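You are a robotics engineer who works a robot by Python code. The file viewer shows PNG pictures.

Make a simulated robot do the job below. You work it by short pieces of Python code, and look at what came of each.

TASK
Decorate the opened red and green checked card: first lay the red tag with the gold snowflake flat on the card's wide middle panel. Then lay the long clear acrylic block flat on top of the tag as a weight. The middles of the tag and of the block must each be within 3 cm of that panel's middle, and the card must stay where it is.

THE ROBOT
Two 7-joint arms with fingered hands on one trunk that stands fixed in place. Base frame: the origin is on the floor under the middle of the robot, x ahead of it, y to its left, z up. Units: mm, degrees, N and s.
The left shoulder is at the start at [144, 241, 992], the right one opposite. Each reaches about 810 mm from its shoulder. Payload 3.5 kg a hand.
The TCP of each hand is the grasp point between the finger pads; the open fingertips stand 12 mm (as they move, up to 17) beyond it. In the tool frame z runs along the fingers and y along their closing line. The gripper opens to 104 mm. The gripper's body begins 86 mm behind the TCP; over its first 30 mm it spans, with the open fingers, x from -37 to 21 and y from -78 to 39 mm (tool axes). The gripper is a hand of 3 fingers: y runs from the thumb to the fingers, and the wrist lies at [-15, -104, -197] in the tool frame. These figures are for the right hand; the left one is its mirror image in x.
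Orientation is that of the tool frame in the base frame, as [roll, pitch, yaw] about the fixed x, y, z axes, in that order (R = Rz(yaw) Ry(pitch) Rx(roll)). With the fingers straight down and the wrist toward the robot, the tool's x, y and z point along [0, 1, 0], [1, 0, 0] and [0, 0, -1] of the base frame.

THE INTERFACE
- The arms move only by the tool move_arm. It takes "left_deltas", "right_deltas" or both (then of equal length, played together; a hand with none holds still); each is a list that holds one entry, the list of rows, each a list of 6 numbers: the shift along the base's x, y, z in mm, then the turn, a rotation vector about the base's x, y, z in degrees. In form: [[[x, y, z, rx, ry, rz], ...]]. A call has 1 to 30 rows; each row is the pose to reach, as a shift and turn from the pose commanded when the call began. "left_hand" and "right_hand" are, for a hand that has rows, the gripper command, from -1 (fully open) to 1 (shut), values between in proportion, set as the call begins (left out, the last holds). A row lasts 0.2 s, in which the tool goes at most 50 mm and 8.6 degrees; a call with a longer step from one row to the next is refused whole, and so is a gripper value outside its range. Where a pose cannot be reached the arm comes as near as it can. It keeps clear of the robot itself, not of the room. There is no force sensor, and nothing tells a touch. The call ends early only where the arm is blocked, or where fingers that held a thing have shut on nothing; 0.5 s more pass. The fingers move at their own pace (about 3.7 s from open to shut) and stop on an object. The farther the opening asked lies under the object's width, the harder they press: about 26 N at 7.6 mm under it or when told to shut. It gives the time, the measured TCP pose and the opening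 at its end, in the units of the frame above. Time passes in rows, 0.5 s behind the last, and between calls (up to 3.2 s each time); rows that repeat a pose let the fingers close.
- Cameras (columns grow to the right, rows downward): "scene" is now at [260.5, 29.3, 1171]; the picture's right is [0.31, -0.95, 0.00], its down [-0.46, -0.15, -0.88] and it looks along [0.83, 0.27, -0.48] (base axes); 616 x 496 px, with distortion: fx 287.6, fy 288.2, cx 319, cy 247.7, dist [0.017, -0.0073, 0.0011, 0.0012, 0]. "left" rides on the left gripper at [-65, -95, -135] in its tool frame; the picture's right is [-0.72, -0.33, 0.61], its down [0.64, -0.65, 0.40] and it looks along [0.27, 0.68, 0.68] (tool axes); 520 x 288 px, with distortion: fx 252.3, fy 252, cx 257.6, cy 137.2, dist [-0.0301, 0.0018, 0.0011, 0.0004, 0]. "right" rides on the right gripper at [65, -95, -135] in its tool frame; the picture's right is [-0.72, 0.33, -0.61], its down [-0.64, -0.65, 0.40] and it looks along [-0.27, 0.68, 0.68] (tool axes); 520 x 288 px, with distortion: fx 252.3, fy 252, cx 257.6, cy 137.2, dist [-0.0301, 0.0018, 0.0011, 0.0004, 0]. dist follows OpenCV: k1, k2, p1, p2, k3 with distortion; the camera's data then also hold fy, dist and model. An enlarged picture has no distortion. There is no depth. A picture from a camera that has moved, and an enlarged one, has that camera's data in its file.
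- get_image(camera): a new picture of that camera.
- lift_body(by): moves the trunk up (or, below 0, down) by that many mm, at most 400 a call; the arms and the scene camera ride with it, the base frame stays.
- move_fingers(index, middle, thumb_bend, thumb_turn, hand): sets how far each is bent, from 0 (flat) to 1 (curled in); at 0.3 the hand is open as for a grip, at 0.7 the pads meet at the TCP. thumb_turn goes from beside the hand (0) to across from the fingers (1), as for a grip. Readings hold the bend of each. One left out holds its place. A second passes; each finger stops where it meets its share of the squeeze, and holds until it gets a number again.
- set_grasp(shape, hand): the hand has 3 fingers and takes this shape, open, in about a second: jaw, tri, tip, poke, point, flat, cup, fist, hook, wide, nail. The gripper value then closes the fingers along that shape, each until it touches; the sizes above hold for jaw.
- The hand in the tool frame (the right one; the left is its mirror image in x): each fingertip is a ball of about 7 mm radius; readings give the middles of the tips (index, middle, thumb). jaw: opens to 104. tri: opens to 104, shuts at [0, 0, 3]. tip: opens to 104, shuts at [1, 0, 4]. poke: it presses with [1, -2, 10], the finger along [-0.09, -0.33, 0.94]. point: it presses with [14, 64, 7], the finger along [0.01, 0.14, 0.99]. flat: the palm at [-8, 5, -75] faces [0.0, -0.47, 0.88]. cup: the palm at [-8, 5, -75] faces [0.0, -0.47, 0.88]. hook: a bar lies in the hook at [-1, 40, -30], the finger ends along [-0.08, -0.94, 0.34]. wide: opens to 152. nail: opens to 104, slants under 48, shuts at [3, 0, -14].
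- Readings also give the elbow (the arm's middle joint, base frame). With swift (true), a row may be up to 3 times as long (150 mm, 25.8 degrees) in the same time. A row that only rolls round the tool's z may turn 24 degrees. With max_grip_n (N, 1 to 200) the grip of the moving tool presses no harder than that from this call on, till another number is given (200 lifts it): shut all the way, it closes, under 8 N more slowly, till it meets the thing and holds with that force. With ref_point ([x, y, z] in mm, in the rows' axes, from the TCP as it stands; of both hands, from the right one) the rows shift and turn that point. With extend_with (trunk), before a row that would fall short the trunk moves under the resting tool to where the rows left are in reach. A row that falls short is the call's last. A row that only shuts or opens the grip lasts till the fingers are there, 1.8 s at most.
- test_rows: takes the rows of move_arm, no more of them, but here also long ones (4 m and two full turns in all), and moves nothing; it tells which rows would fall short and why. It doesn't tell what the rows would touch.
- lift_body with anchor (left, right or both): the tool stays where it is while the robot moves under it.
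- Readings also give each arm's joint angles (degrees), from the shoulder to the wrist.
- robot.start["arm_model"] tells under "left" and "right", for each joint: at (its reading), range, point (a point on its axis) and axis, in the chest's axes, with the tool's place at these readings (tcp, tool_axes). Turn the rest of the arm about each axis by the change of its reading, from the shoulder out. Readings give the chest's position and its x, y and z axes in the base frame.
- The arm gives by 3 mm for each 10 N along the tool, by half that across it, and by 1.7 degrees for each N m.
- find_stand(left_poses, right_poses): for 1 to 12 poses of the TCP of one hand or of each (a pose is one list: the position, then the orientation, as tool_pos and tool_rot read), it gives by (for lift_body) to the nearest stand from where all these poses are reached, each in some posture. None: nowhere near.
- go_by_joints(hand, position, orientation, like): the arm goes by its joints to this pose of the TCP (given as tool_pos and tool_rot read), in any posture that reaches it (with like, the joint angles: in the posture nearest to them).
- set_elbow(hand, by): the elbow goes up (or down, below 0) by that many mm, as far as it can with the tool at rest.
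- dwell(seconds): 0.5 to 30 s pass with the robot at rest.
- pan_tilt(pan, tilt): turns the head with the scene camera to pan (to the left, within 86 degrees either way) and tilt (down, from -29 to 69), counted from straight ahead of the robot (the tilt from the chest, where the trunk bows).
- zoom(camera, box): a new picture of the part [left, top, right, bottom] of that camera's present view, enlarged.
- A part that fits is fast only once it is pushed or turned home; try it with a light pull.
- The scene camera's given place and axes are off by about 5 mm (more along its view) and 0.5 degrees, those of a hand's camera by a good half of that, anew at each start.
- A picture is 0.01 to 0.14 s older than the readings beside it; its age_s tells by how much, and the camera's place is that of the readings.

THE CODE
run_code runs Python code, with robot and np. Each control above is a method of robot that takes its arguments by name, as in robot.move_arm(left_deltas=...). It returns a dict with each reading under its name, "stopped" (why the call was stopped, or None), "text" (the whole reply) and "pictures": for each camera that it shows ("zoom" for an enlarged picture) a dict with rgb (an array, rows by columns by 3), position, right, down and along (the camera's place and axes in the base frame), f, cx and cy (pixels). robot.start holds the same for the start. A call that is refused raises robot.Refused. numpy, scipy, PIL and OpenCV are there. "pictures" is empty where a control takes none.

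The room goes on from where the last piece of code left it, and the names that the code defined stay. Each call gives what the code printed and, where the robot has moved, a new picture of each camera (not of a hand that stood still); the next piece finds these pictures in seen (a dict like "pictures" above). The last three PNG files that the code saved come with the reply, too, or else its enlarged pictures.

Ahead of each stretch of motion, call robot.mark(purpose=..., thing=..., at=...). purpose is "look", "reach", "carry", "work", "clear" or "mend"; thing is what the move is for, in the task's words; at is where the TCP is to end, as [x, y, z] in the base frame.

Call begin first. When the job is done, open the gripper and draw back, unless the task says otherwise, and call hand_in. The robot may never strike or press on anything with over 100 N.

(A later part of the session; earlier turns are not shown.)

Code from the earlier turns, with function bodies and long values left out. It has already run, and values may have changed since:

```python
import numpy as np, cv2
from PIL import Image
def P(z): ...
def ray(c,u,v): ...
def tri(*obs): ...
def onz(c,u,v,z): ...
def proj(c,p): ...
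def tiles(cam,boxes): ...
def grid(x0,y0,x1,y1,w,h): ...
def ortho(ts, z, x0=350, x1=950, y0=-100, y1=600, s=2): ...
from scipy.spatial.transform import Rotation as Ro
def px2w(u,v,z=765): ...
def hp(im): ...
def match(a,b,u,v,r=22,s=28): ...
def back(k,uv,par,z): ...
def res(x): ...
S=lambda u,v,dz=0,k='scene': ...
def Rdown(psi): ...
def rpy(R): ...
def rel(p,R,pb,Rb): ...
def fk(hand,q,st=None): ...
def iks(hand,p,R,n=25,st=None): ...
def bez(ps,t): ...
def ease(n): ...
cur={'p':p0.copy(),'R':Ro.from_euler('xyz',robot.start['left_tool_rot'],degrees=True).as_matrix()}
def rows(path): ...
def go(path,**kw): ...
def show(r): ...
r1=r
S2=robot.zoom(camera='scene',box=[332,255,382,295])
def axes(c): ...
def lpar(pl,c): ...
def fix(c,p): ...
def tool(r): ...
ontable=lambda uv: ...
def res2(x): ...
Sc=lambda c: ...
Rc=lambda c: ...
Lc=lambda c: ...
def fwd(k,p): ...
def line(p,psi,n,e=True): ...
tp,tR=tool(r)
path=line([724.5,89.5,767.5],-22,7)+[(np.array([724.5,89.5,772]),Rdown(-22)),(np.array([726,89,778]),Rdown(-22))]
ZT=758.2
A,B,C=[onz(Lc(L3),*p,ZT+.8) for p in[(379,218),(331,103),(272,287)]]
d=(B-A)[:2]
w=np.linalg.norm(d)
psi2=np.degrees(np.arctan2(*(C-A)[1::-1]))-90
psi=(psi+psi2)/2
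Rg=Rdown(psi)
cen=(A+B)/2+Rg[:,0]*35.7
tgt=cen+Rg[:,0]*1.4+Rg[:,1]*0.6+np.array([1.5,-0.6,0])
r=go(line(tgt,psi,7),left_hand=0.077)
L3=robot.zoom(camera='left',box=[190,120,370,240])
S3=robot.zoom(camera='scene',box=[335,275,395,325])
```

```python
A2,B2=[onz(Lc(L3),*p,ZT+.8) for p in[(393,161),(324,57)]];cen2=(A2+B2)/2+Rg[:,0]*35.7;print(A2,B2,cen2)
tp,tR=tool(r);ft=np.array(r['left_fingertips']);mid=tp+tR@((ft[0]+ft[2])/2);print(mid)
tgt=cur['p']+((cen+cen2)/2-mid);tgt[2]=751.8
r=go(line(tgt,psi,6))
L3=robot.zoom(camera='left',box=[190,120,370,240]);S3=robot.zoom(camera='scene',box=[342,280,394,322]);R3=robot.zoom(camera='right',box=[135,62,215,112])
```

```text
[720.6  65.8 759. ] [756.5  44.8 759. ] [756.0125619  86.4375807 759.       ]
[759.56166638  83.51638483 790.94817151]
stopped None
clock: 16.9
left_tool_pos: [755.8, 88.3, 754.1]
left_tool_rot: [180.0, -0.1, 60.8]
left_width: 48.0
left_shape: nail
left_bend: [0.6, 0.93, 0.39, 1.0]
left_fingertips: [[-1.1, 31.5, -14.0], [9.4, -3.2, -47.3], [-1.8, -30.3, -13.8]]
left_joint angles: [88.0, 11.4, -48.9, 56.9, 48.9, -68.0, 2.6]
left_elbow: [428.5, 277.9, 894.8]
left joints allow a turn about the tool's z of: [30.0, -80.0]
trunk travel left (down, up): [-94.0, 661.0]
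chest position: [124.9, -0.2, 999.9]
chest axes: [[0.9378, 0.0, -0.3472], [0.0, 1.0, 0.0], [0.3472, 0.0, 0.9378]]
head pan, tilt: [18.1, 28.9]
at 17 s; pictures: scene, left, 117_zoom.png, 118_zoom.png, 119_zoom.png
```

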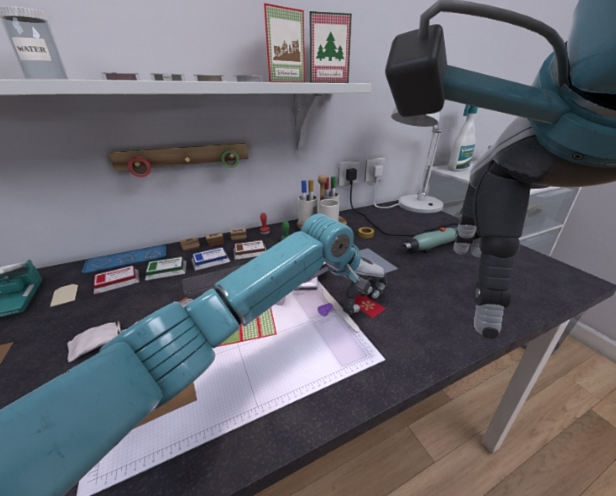

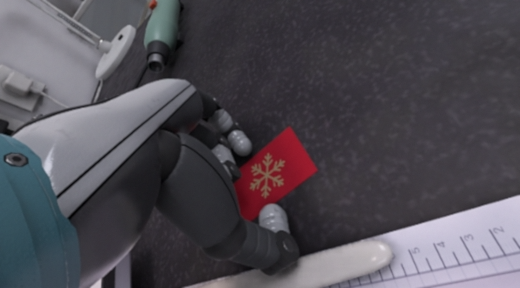

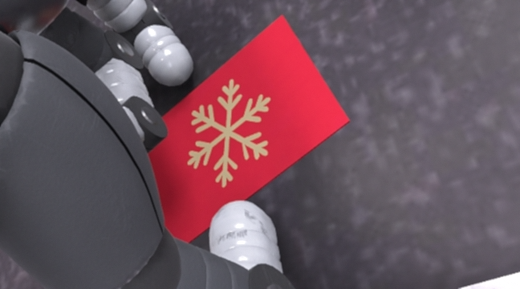

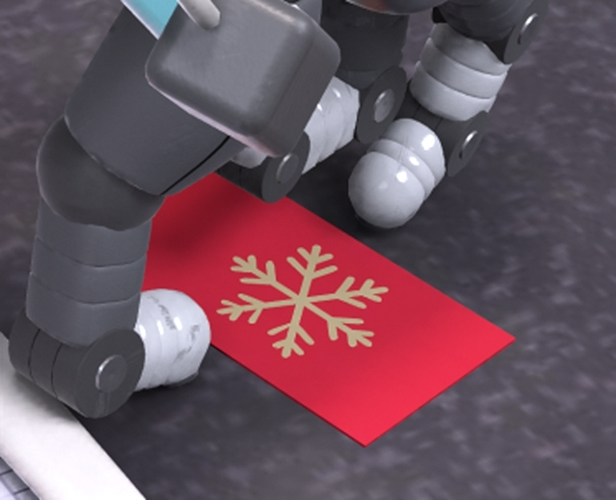

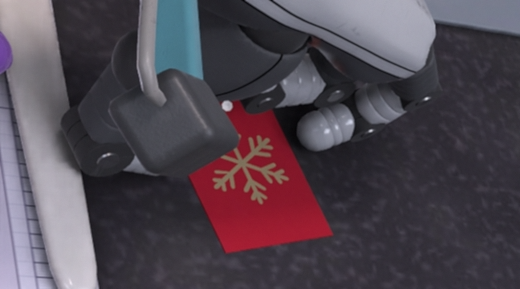

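```python
r=go([(cur['p'].copy(),cur['R'])],left_hand=1,max_grip_n=5)
L3=robot.zoom(camera='left',box=[190,120,370,240]);S3=robot.zoom(camera='scene',box=[342,280,394,322]);R3=robot.zoom(camera='right',box=[135,62,215,112])
```

```text
stopped None
clock: 19.7
left_tool_pos: [754.6, 90.5, 752.1]
left_tool_rot: [-179.9, 0.0, 60.7]
left_width: 25.2
left_shape: nail
left_bend: [0.72, 0.98, 0.5, 1.0]
left_fingertips: [[-2.3, 18.5, -15.0], [8.3, -2.5, -54.8], [-1.6, -17.1, -16.4]]
left_joint angles: [88.0, 11.4, -48.9, 56.8, 48.9, -68.1, 2.6]
left_elbow: [429.1, 278.3, 898.7]
left joints allow a turn about the tool's z of: [30.0, -80.0]
trunk travel left (down, up): [-94.0, 661.0]
chest position: [125.2, -0.2, 999.8]
chest axes: [[0.9377, 0.0, -0.3476], [0.0, 1.0, 0.0], [0.3476, 0.0, 0.9377]]
head pan, tilt: [18.1, 28.9]
at 20 s; pictures: scene, left, 122_zoom.png, 123_zoom.png, 124_zoom.png
```

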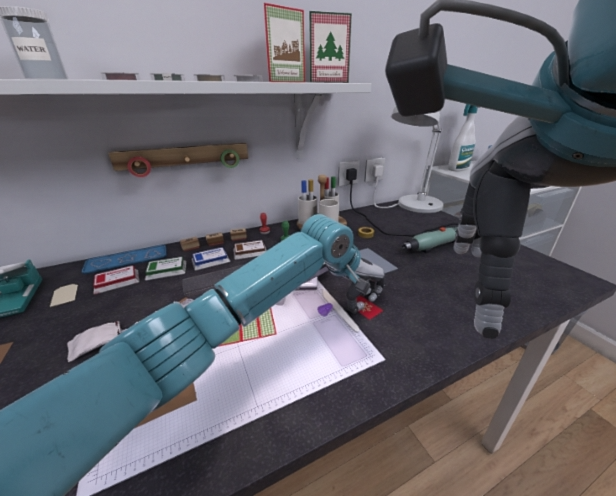

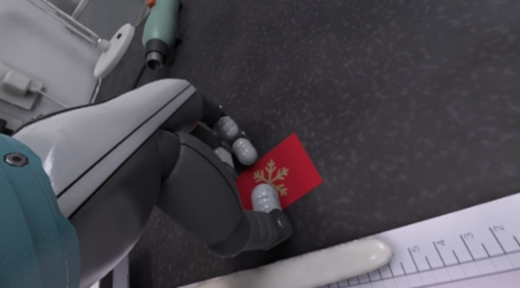

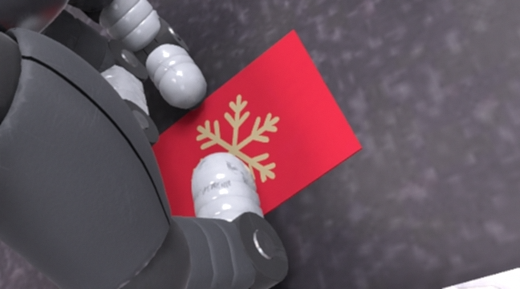

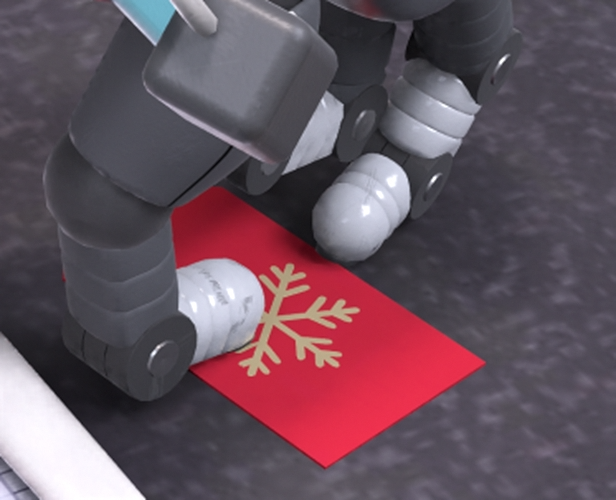

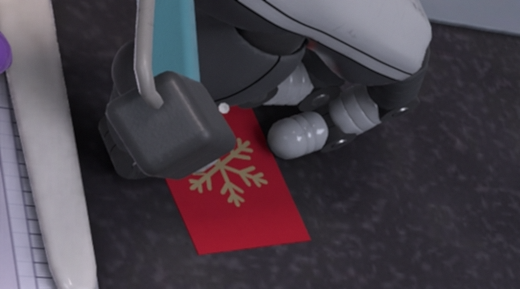

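```python
r_fail=r
S4=robot.zoom(camera='scene',box=[346,286,386,318]);L4=robot.zoom(camera='left',box=[205,130,330,235]);R4=robot.zoom(camera='right',box=[148,72,200,106])
for n,z in(('f1',S4),('f2',L4),('f3',R4)):
    im=Image.fromarray(P(z)['rgb']);im.resize((im.width*2,im.height*2),Image.BICUBIC).save(n+'.png')
for a,b,c in[((362,148),(326,466),(199,255)),((293,30),(485,363),(312,239))]: print(tri((Lc(L3),*a),(Sc(S3),*b),(Rc(R3),*c)),onz(Lc(L3),*a,759.2),onz(Sc(S3),*b,759.2))
tp,tR=tool(r)
p,e=tri((Lc(L3),263,243),(Sc(S3),163,356));print('knuckle',tR.T@(p-tp),e)
tp1,tR1=tool(r1)
for uv in[(250,347),(245,354),(235,358),(220,359),(207,357)]:
    o,d=ray(Sc(S2),*uv);o=tR1.T@(o-tp1);d=tR1.T@d
    print(uv,[(o+d*(xx-o[0])/d[0]).round(1) for xx in(-4,-5.5,-7)])
```

```text
(array([713. ,  70.6, 759.3]), [0.5, 0.1, 0.5]) [712.7  70.9 759.2] [713.2  70.6 759.2]
(array([751. ,  48.1, 756.8]), [0.9, 0.2, 0.8]) [747.8  49.  759.2] [748.4  48.2 759.2]
knuckle [ -9.81623263 -37.75657242 -19.83413259] [0.3, 0.3]
(250, 347) [array([ -4. , -26.1,  -3.5]), array([ -5.5, -27.9,  -5.1]), array([ -7. , -29.7,  -6.8])]
(245, 354) [array([ -4. , -27.2,  -2.6]), array([ -5.5, -28.9,  -4.3]), array([ -7. , -30.7,  -5.9])]
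(235, 358) [array([ -4. , -29.5,  -2.9]), array([ -5.5, -31.3,  -4.6]), array([ -7. , -33.1,  -6.2])]
(220, 359) [array([ -4. , -33.1,  -4.4]), array([ -5.5, -34.9,  -6. ]), array([ -7. , -36.6,  -7.7])]
(207, 357) [array([ -4. , -36.3,  -6.3]), array([ -5.5, -38. ,  -7.9]), array([ -7. , -39.7,  -9.5])]
at 20 s; pictures: f1.png, f2.png, f3.png
```

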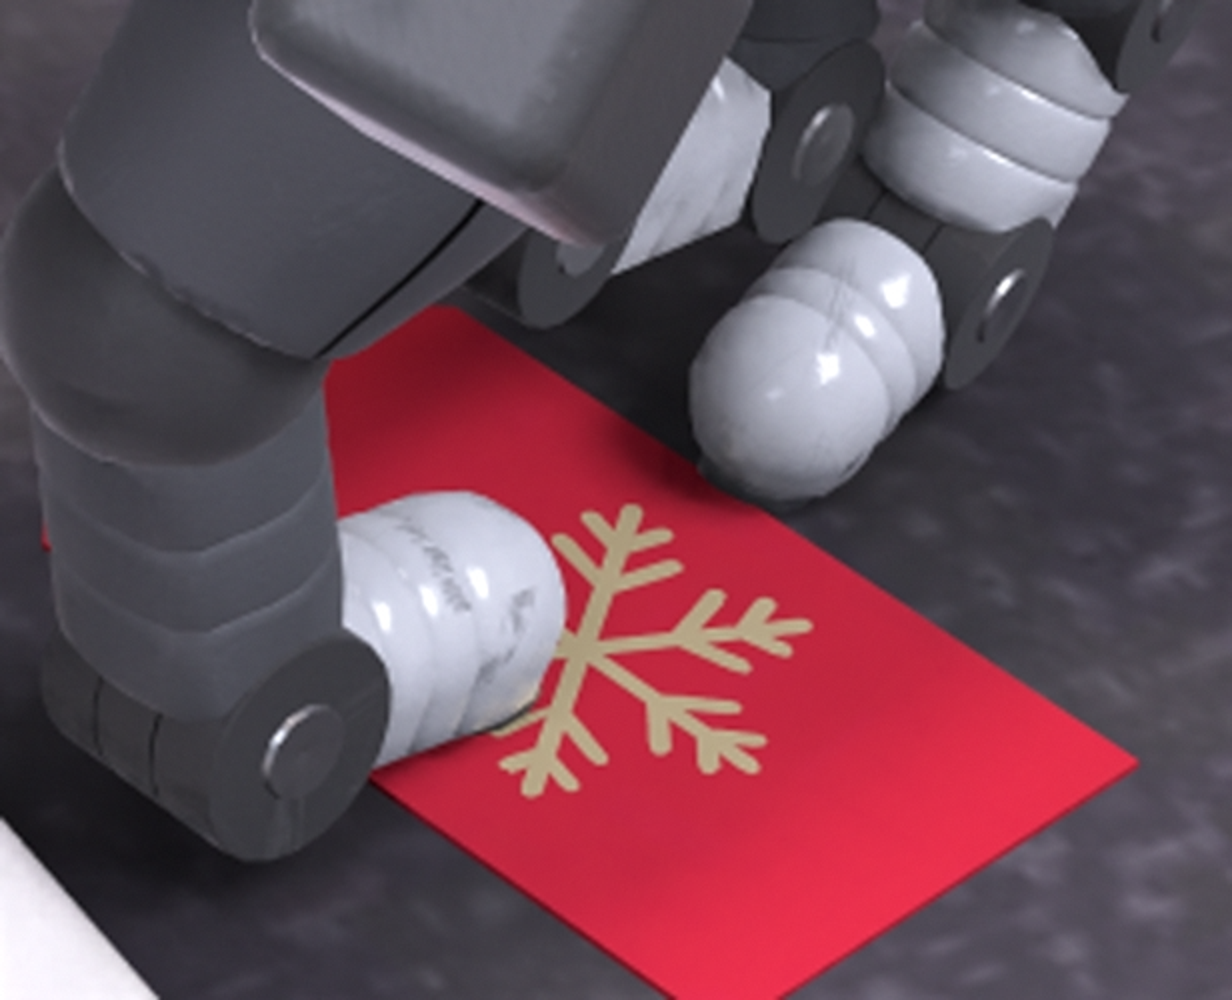

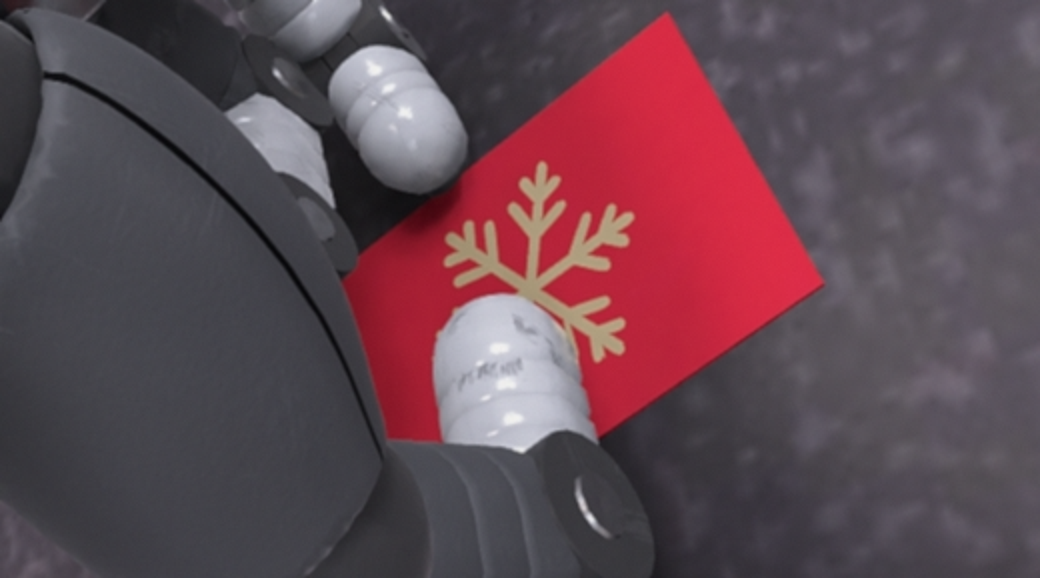

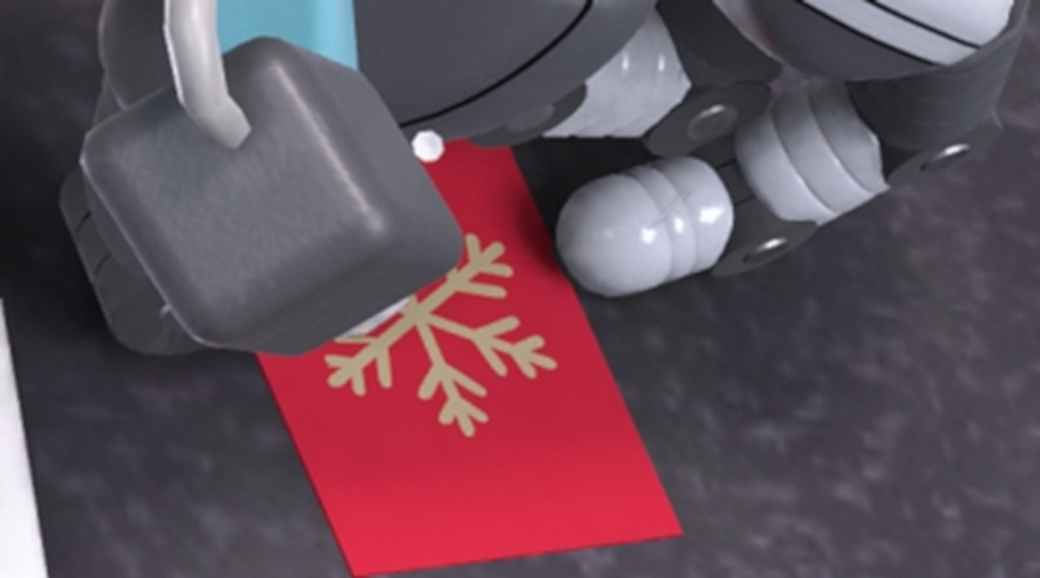

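```python
def Rtilt(psi,t): # t>0: thumb side lower
    R=Rdown(psi);Q=Ro.from_rotvec(-R[:,0]*np.radians(t)).as_matrix();R2=Q@R
    assert t==0 or np.sign(R2[2,1])==np.sign(t)
    return R2
pA=np.array([755.6,89.3,751.4]);pB=pA+np.array([18,-24,0])
robot.mark(purpose='mend',thing='red tag with the gold snowflake',at=pB.tolist())
Rt=Rtilt(psi,4)
path=[(pA,Rtilt(psi,2.5)),(pA,Rt)]+[(pA+(pB-pA)*t,Rt) for t in ease(7)]
r=go(path,left_hand=1-2*25.2/104)
L3=robot.zoom(camera='left',box=[190,120,370,240]);S3=robot.zoom(camera='scene',box=[342,275,404,325]);R3=robot.zoom(camera='right',box=[135,62,215,112])
```

```text
stopped None
clock: 22.0
left_tool_pos: [772.7, 66.3, 753.5]
left_tool_rot: [176.2, 0.1, 60.6]
left_width: 25.6
left_shape: nail
left_bend: [0.71, 0.93, 0.5, 1.0]
left_fingertips: [[-2.6, 19.3, -14.0], [8.9, -2.7, -47.1], [-1.1, -20.7, -14.3]]
left_joint angles: [88.7, 7.7, -48.4, 51.6, 47.6, -62.3, 1.5]
left_elbow: [432.1, 260.5, 897.6]
left joints allow a turn about the tool's z of: [20.0, -70.0]
trunk travel left (down, up): [-94.0, 661.0]
chest position: [123.7, 0.2, 998.9]
chest axes: [[0.9379, 0.0, -0.3469], [0.0, 1.0, 0.0], [0.3469, 0.0, 0.9379]]
head pan, tilt: [18.1, 28.9]
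at 22 s; pictures: scene, left, 130_zoom.png, 131_zoom.png, 132_zoom.png
```

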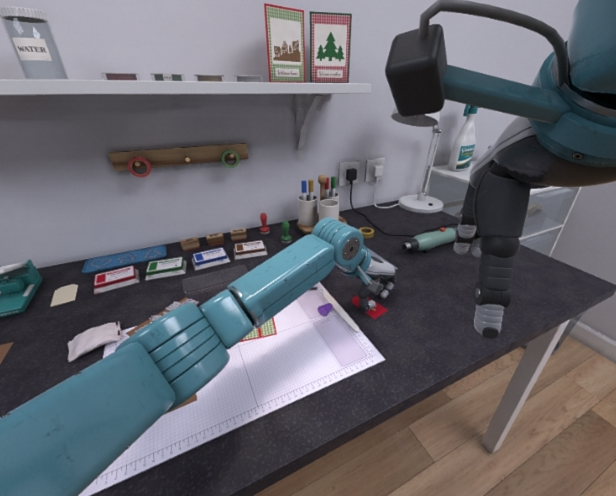

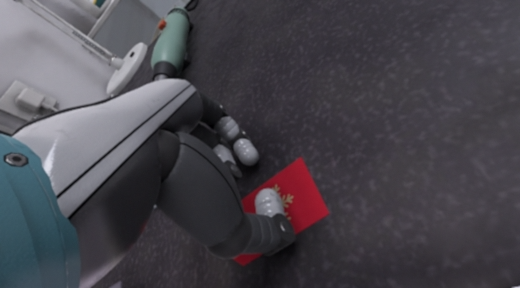

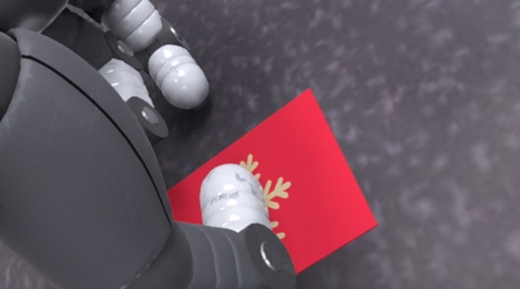

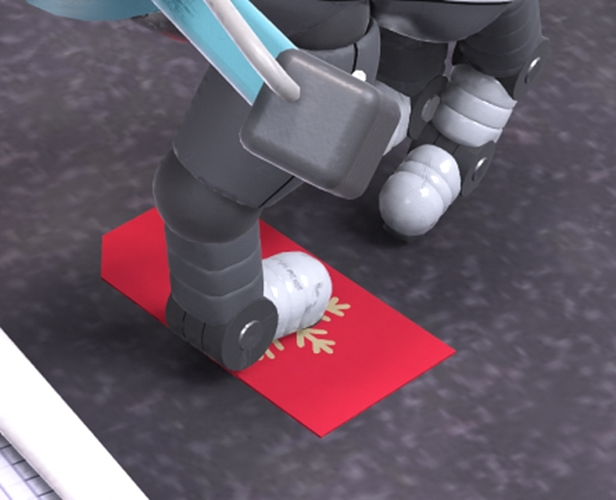

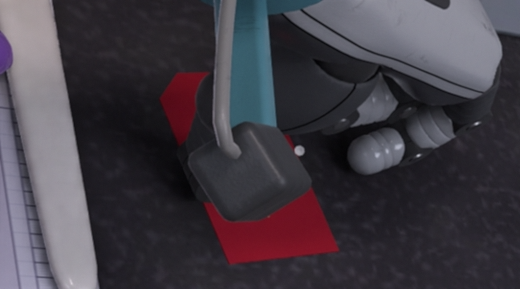

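```python
def tagpose(A,B,C=None):
    d=(B-A)[:2];ps=np.degrees(np.arctan2(d[1],d[0]))
    if C is not None: ps=(ps+np.degrees(np.arctan2(*(C-A)[1::-1]))-90)/2
    return ((A+B)/2+Rdown(ps)[:,0]*35.7).round(1),round(ps,1),round(np.linalg.norm(d),1)
t1=tagpose(*[onz(Lc(L3),*p,759.2) for p in[(378,224),(310,88),(297,273)]])
t2=tagpose(*[onz(Sc(S3),*p,759.2) for p in[(321,435),(455,351),(101,276)]])
t3=tagpose(*[onz(Rc(R3),*p,759.2) for p in[(230,264),(339,250),(161,93)]])
print(t1,t2,t3)
cen=(t1[0]+t2[0])/2;psi=(t1[1]+t2[1])/2
n=np.array([0.72,-0.69,0]);print('gain from folder',(cen-[756.2,104.1,0])@n)
tp,tR=tool(r);print([tp+tR@np.array(f) for f in r['left_fingertips']])
```

```text
(array([755.8,  79.1, 759.2]), np.float64(-33.3), np.float64(42.0)) (array([755.3,  80.2, 759.2]), np.float64(-33.2), np.float64(41.9)) (array([754.5,  78.7, 759.2]), np.float64(-33.4), np.float64(42.4))
gain from folder 16.402499999999925
[array([787.40583394,  55.05989833, 768.75282146]), array([772.04254918,  76.9798622 , 800.3019049 ]), array([753.35091519,  75.96588097, 766.39859148])]
at 22 s; pictures: none, as the robot has not moved
```

```python
Rg=Rtilt(psi,0.8)
tgt=cen+Rg[:,0]*1.5+Rg[:,1]*0.5+np.array([1.0,-0.6,0]);tgt[2]=759
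robot.mark(purpose='mend',thing='red tag with the gold snowflake',at=[float(tgt[0]),float(tgt[1]),750])
pu=cur['p']+[0,0,7];w=Ro.from_matrix(Rg@Rt.T).as_rotvec()
path=[(pu,Rt)]+[(pu+(tgt-pu)*t+[0,0,3*np.sin(np.pi*t)],Ro.from_rotvec(w*t).as_matrix()@Rt) for t in ease(5)]
r=go(path,left_hand=1-2*46/104)
L3=robot.zoom(camera='left',box=[190,120,370,240]);S3=robot.zoom(camera='scene',box=[342,275,404,325])
tp,tR=tool(r);print([tp+tR@np.array(f) for f in r['left_fingertips']])
```

```text
stopped None
clock: 23.5
left_tool_pos: [757.7, 81.6, 759.5]
left_tool_rot: [179.1, -0.2, 56.8]
left_width: 46.3
left_shape: nail
left_bend: [0.61, 0.93, 0.39, 1.0]
left_fingertips: [[-0.7, 29.8, -13.7], [8.9, -2.7, -47.1], [-1.2, -31.3, -14.2]]
left_joint angles: [88.6, 10.6, -47.8, 55.6, 50.8, -67.6, -2.2]
left_elbow: [432.3, 275.5, 897.3]
left joints allow a turn about the tool's z of: [30.0, -80.0]
trunk travel left (down, up): [-94.0, 661.0]
chest position: [124.9, 0.2, 999.9]
chest axes: [[0.9376, 0.0, -0.3477], [0.0, 1.0, -0.0001], [0.3477, 0.0001, 0.9376]]
head pan, tilt: [18.1, 28.9]
[array([782.0420679 ,  64.77534986, 773.66385816]), array([759.60531505,  90.79305932, 806.58255978]), array([730.64260287,  97.81459913, 773.20233686])]
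at 24 s; pictures: scene, left, 135_zoom.png, 136_zoom.png
```

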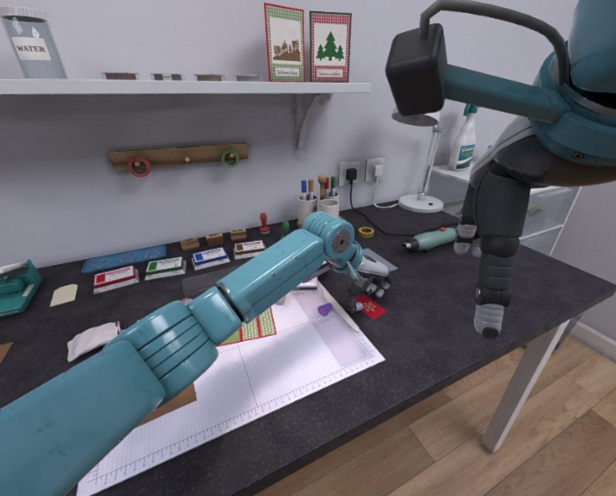

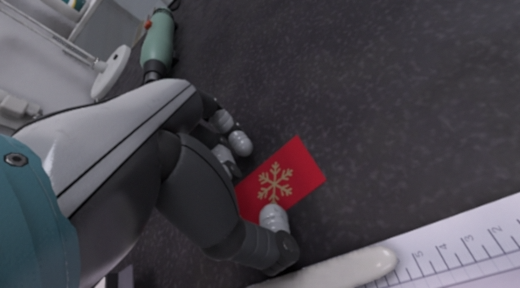

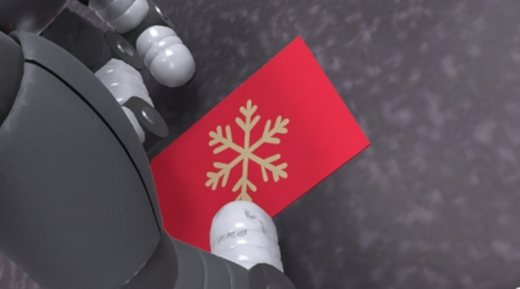

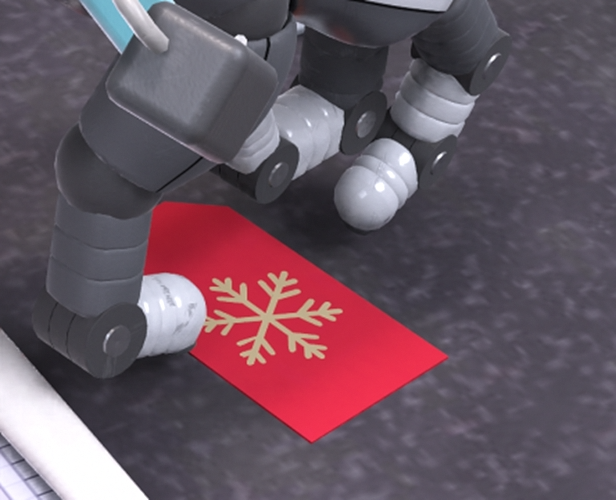

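```python
t1=tagpose(*[onz(Lc(L3),*p,759.2) for p in[(370,143),(300,35),(271,217)]])
t2=tagpose(*[onz(Sc(S3),*p,759.2) for p in[(312,442),(448,356),(189,350)]])
print(t1,t2);cen=(t1[0]+t2[0])/2
print('gain',(cen-[756.2,104.1,0])@n,'tag centre in tool',tR.T@(t1[0]-tp),tR.T@(t2[0]-tp))
R00=Rdown(-30.6)
for xx in(-9,10):
    k=tp+tR@np.array([xx,-50.9,-19.2]);q=R00.T@(k-[756.2,104.1,0]);print('knuckle',k.round(1),'from folder edge centre',q[1]-(-45.2+0.245*q[0]))
```

```text
(array([753.3,  81.6, 759.2]), np.float64(-33.6), np.float64(41.7)) (array([753. ,  81.4, 759.2]), np.float64(-33.5), np.float64(42.2))
gain 13.397999999999946 tag centre in tool [-2.4103107  -3.68588884  0.23372163] [-2.74193051 -3.82736985  0.23034135]
knuckle [709.9 102.  777.9] from folder edge centre 12.597989465316786
knuckle [720.3 117.9 777.9] from folder edge centre 8.809701317085278
at 24 s; pictures: none, as the robot has not moved
```

```python
Rg=Rtilt(-33.5,0.3)
tgt=cur['p']+Rg[:,0]*-4+Rg[:,1]*-0.9;tgt[2]=749.6
r=go(line(tgt,Rg,4))
tp,tR=tool(r);print([tp+tR@np.array(f) for f in r['left_fingertips']])
L3=robot.zoom(camera='left',box=[190,125,400,287]);S3=robot.zoom(camera='scene',box=[338,280,392,324])
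```

```text
stopped None
clock: 24.7
left_tool_pos: [753.3, 76.7, 754.3]
left_tool_rot: [179.5, 0.2, 56.8]
left_width: 46.2
left_shape: nail
left_bend: [0.61, 0.93, 0.39, 1.0]
left_fingertips: [[-0.7, 29.8, -13.7], [8.9, -2.7, -47.1], [0.3, -30.7, -14.6]]
left_joint angles: [87.9, 10.3, -47.9, 55.8, 50.6, -67.5, -1.8]
left_elbow: [428.8, 273.7, 896.2]
left joints allow a turn about the tool's z of: [30.0, -80.0]
trunk travel left (down, up): [-94.0, 661.0]
chest position: [124.9, 0.8, 1001.5]
chest axes: [[0.9379, 0.0, -0.3469], [0.0, 1.0, 0.0], [0.3469, 0.0, 0.9379]]
head pan, tilt: [18.1, 28.9]
[array([777.7779786 ,  59.90374265, 768.26188751]), array([755.66015489,  85.98807886, 801.34329134]), array([727.69736433,  93.87220258, 768.63040493])]
at 25 s; pictures: scene, left, 139_zoom.png, 140_zoom.png
```

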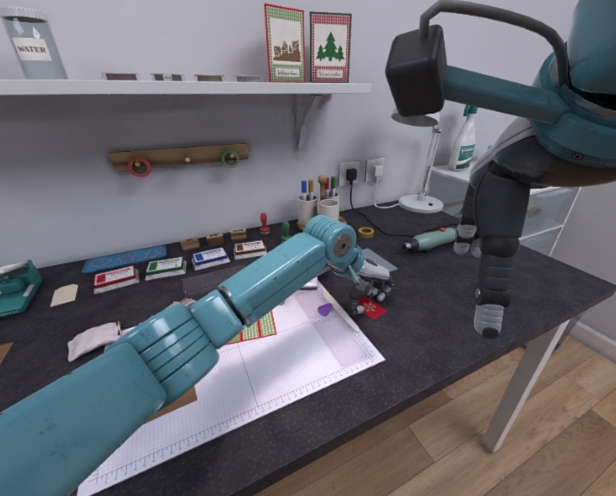

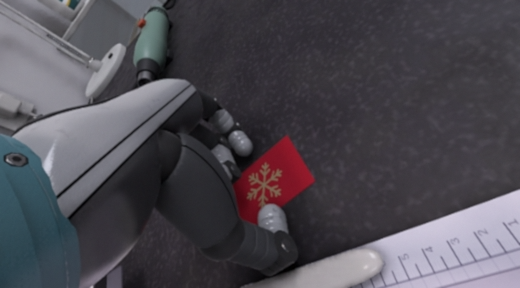

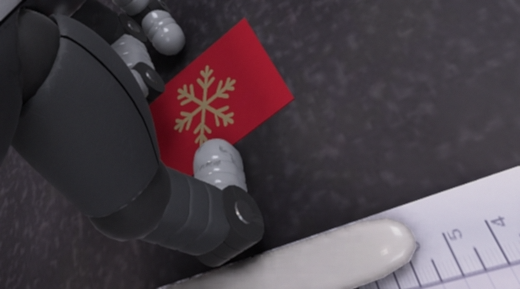

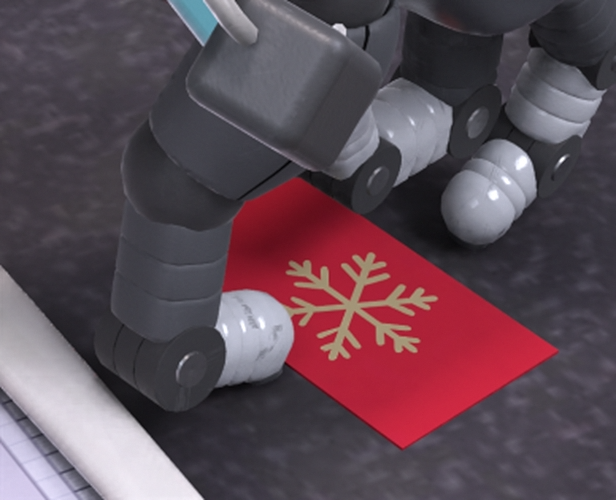

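```python
t1=tagpose(*[onz(Lc(L3),*p,759.2) for p in[(294,97),(244,17),(235,143)]])
t2=tagpose(*[onz(Sc(S3),*p,759.2) for p in[(403,448),(558,351),(287,361)]])
print(t1,t2,tR.T@(t1[0]-tp),tR.T@(t2[0]-tp))
S4=robot.zoom(camera='scene',box=[348,299,368,315]);S5=robot.zoom(camera='scene',box=[372,287,392,303]);R4=robot.zoom(camera='right',box=[150,76,202,106])
for nn,z in(('f1',S4),('f2',S5),('f3',R4)):
    a=(255*(P(z)['rgb']/255.)**0.55).astype(np.uint8)
    im=Image.fromarray(a);im.resize((im.width*2,im.height*2),Image.BICUBIC).save(nn+'.png')
print(P(S4)['position'],P(L3)['position'],P(R4)['position'])
```

```text
(array([753.2,  81.9, 759.2]), np.float64(-32.7), np.float64(41.8)) (array([752.7,  81.4, 759.2]), np.float64(-33.6), np.float64(41.9)) [ 4.27928774 -2.88800295 -4.94035782] [ 3.58712819 -3.03261908 -4.93920367]
[ 259.5   29.2 1171.6] [638.6  77.1 887.4] [ 405.4   31.8 1161. ]
at 25 s; pictures: f1.png, f2.png, f3.png
```

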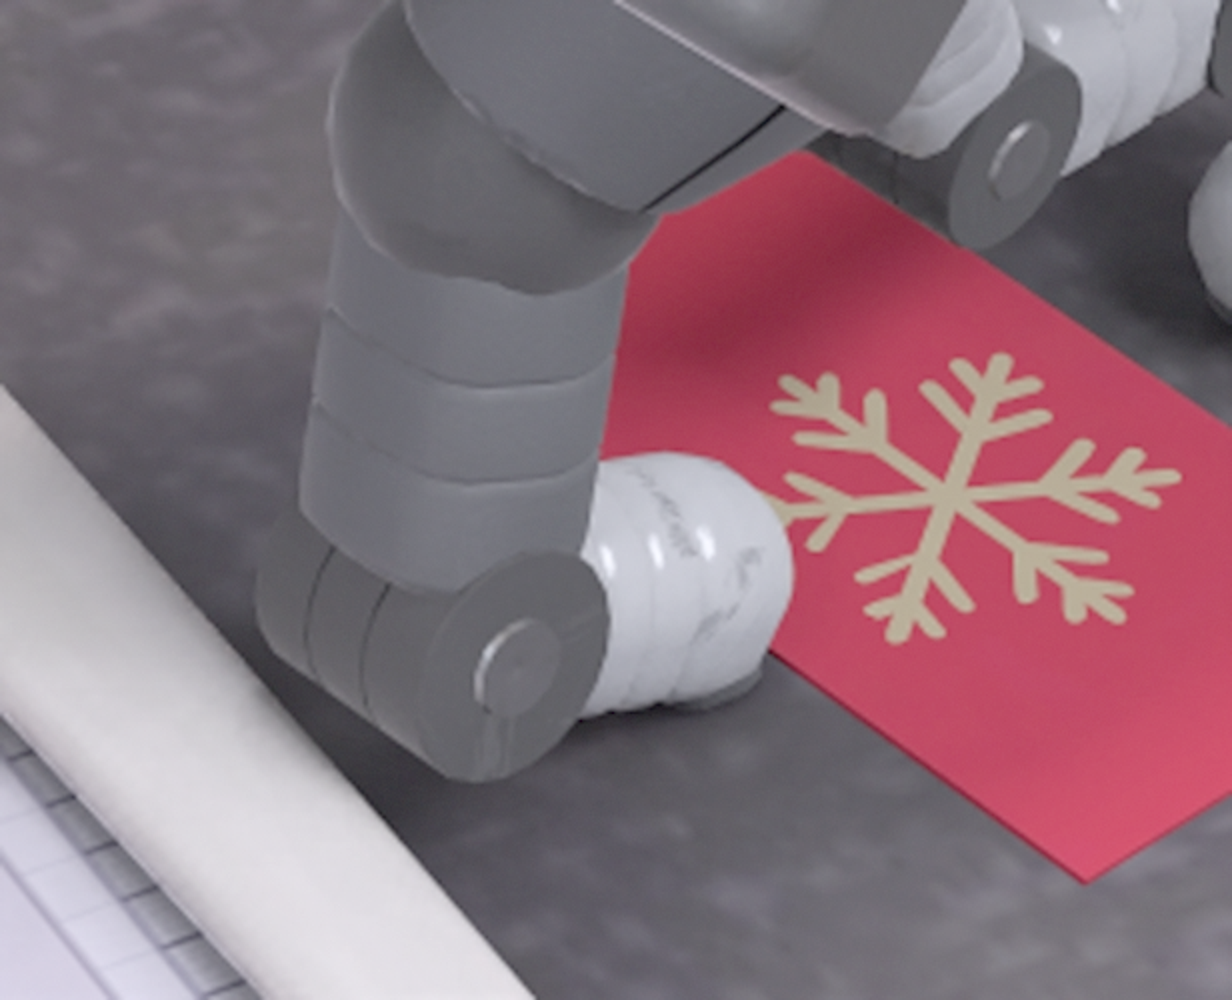

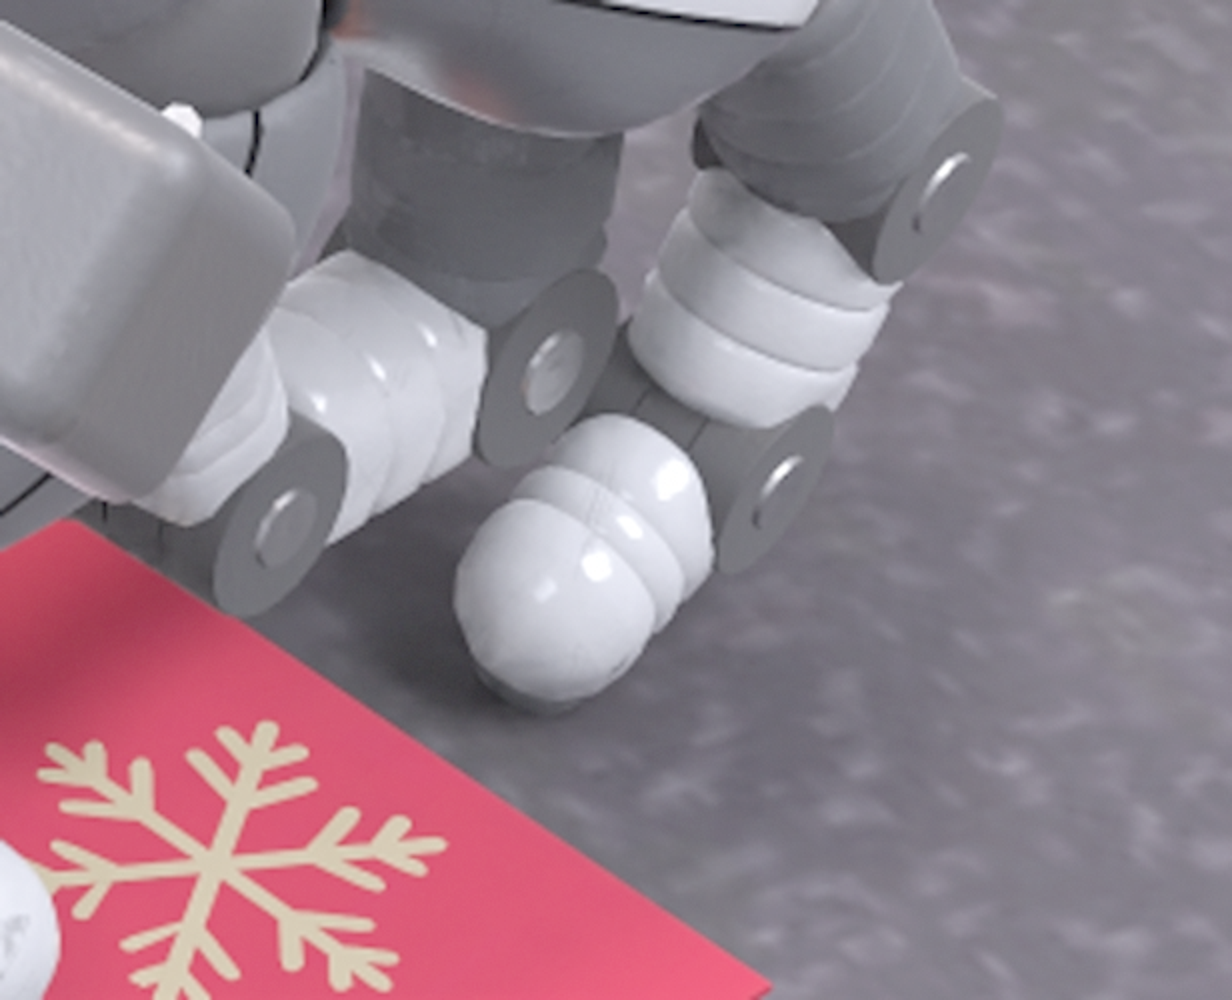

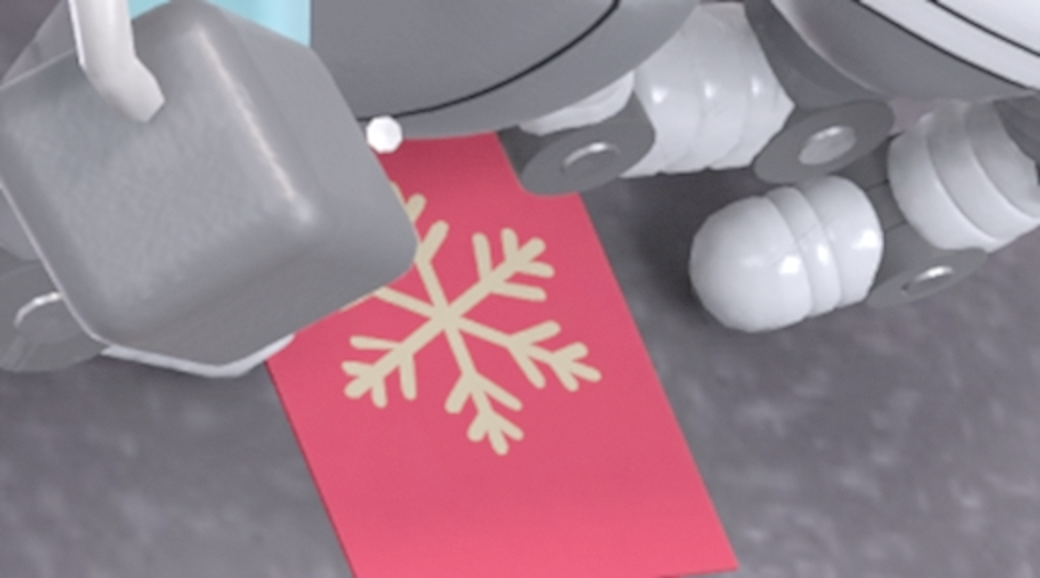

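```python
r=go([(cur['p'].copy(),cur['R'])],left_hand=1-2*32/104,max_grip_n=5)
tp,tR=tool(r);print([tp+tR@np.array(f) for f in r['left_fingertips']])
def big(nn,z,g=0.7):
    a=(255*(P(z)['rgb']/255.)**g).astype(np.uint8)
    im=Image.fromarray(a);im.resize((im.width*2,im.height*2),Image.BICUBIC).save(nn+'.png')
L3=robot.zoom(camera='left',box=[200,125,340,240]);S3=robot.zoom(camera='scene',box=[345,283,393,322]);R3=robot.zoom(camera='right',box=[140,66,210,112])
big('f1',S3);big('f2',L3);big('f3',R3)
```

```text
stopped None
clock: 26.1
left_tool_pos: [753.7, 78.9, 752.9]
left_tool_rot: [179.4, 0.1, 56.3]
left_width: 36.5
left_shape: nail
left_bend: [0.68, 0.96, 0.45, 1.0]
left_fingertips: [[-1.9, 25.2, -13.4], [8.6, -2.9, -51.9], [-1.2, -26.4, -14.5]]
left_joint angles: [87.7, 10.4, -47.9, 56.0, 50.8, -67.4, -2.2]
left_elbow: [428.7, 273.7, 892.7]
left joints allow a turn about the tool's z of: [30.0, -80.0]
trunk travel left (down, up): [-94.0, 661.0]
chest position: [125.0, 0.9, 1001.4]
chest axes: [[0.9378, 0.0, -0.3471], [0.0, 1.0, -0.0001], [0.3471, 0.0001, 0.9378]]
head pan, tilt: [18.1, 28.9]
[array([773.50638135,  63.43567283, 766.56644954]), array([755.65719212,  88.04061741, 804.75169729]), array([730.95925162,  92.65364627, 767.12482259])]
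at 26 s; pictures: scene, left, f1.png, f2.png, f3.png
```

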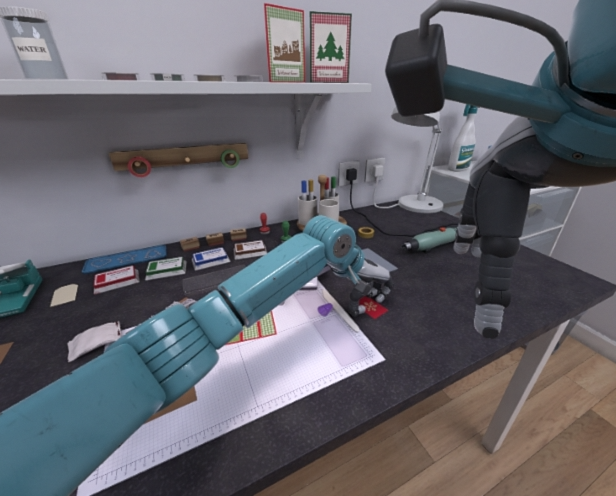

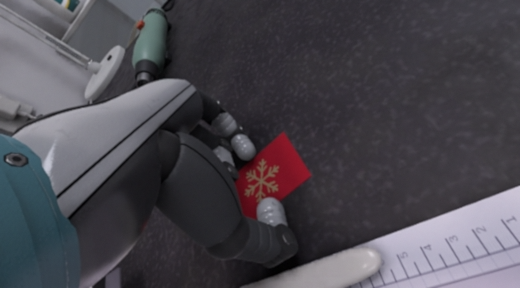

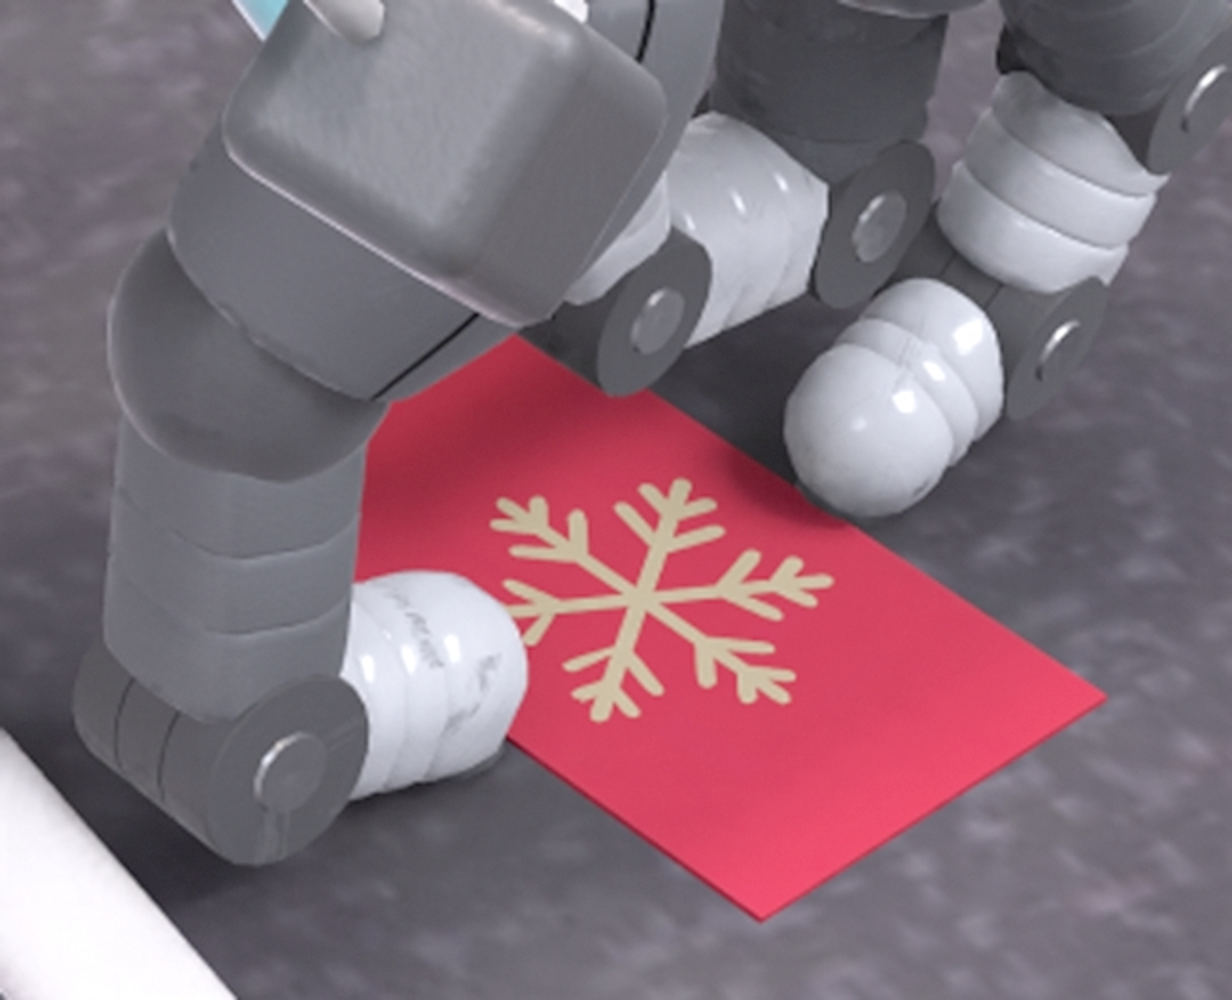

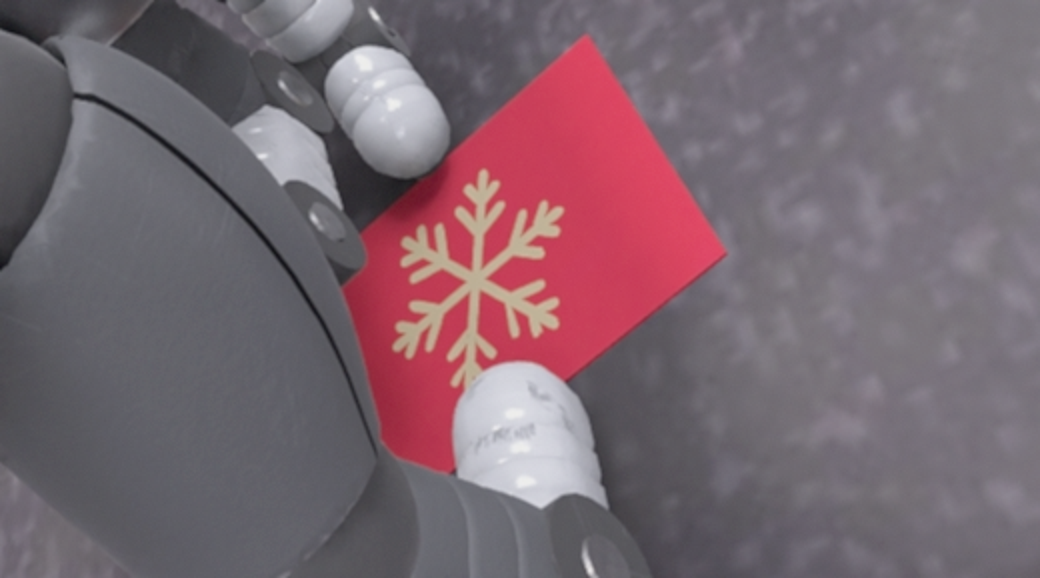

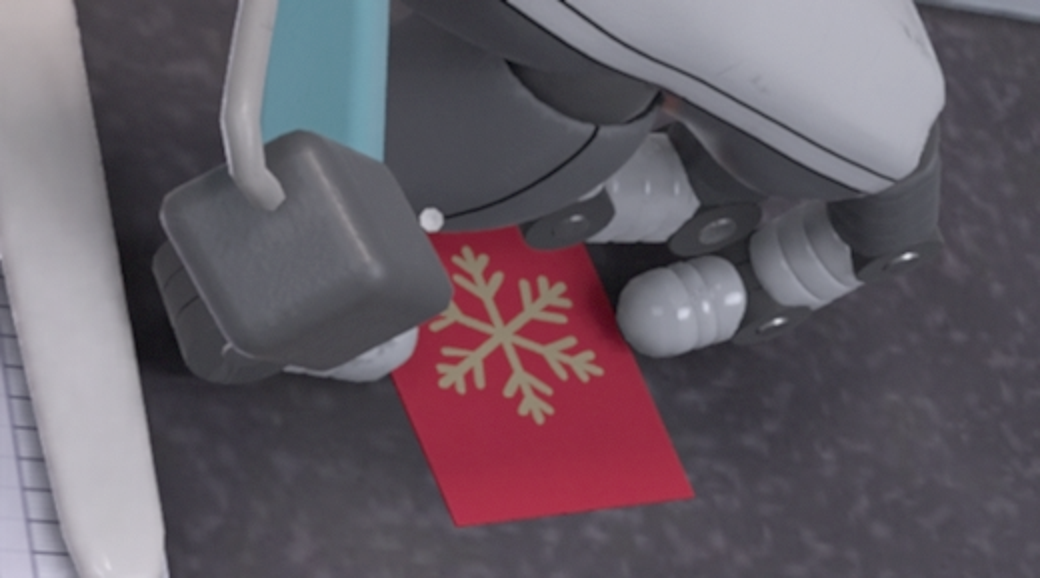

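```python
robot.mark(purpose='carry',thing='red tag with the gold snowflake',at=[602,344,757])
pb=cur['p'].copy()
r=go([(pb+[0,0,dz],cur['R']) for dz in(3,7,13,21)])
tp,tR=tool(r)
L3=robot.zoom(camera='left',box=[200,125,340,240]);S3=robot.zoom(camera='scene',box=[343,275,397,322]);R3=robot.zoom(camera='right',box=[140,60,215,112])
big('f1',S3);big('f2',L3);big('f3',R3)
```

```text
stopped None
clock: 27.3
left_tool_pos: [753.3, 78.2, 770.7]
left_tool_rot: [179.5, 0.1, 56.3]
left_width: 32.2
left_shape: nail
left_bend: [0.7, 0.93, 0.5, 1.0]
left_fingertips: [[-1.8, 23.1, -13.7], [8.5, -3.1, -46.8], [-0.4, -24.1, -15.0]]
left_joint angles: [89.4, 10.4, -47.3, 56.3, 51.2, -69.5, -2.0]
left_elbow: [429.8, 275.2, 904.0]
left joints allow a turn about the tool's z of: [30.0, -80.0]
trunk travel left (down, up): [-94.0, 661.0]
chest position: [125.0, -0.1, 999.8]
chest axes: [[0.9376, 0.0, -0.3476], [0.0, 1.0, 0.0], [0.3476, 0.0, 0.9376]]
head pan, tilt: [18.1, 28.9]
at 27 s; pictures: scene, left, f1.png, f2.png, f3.png
```

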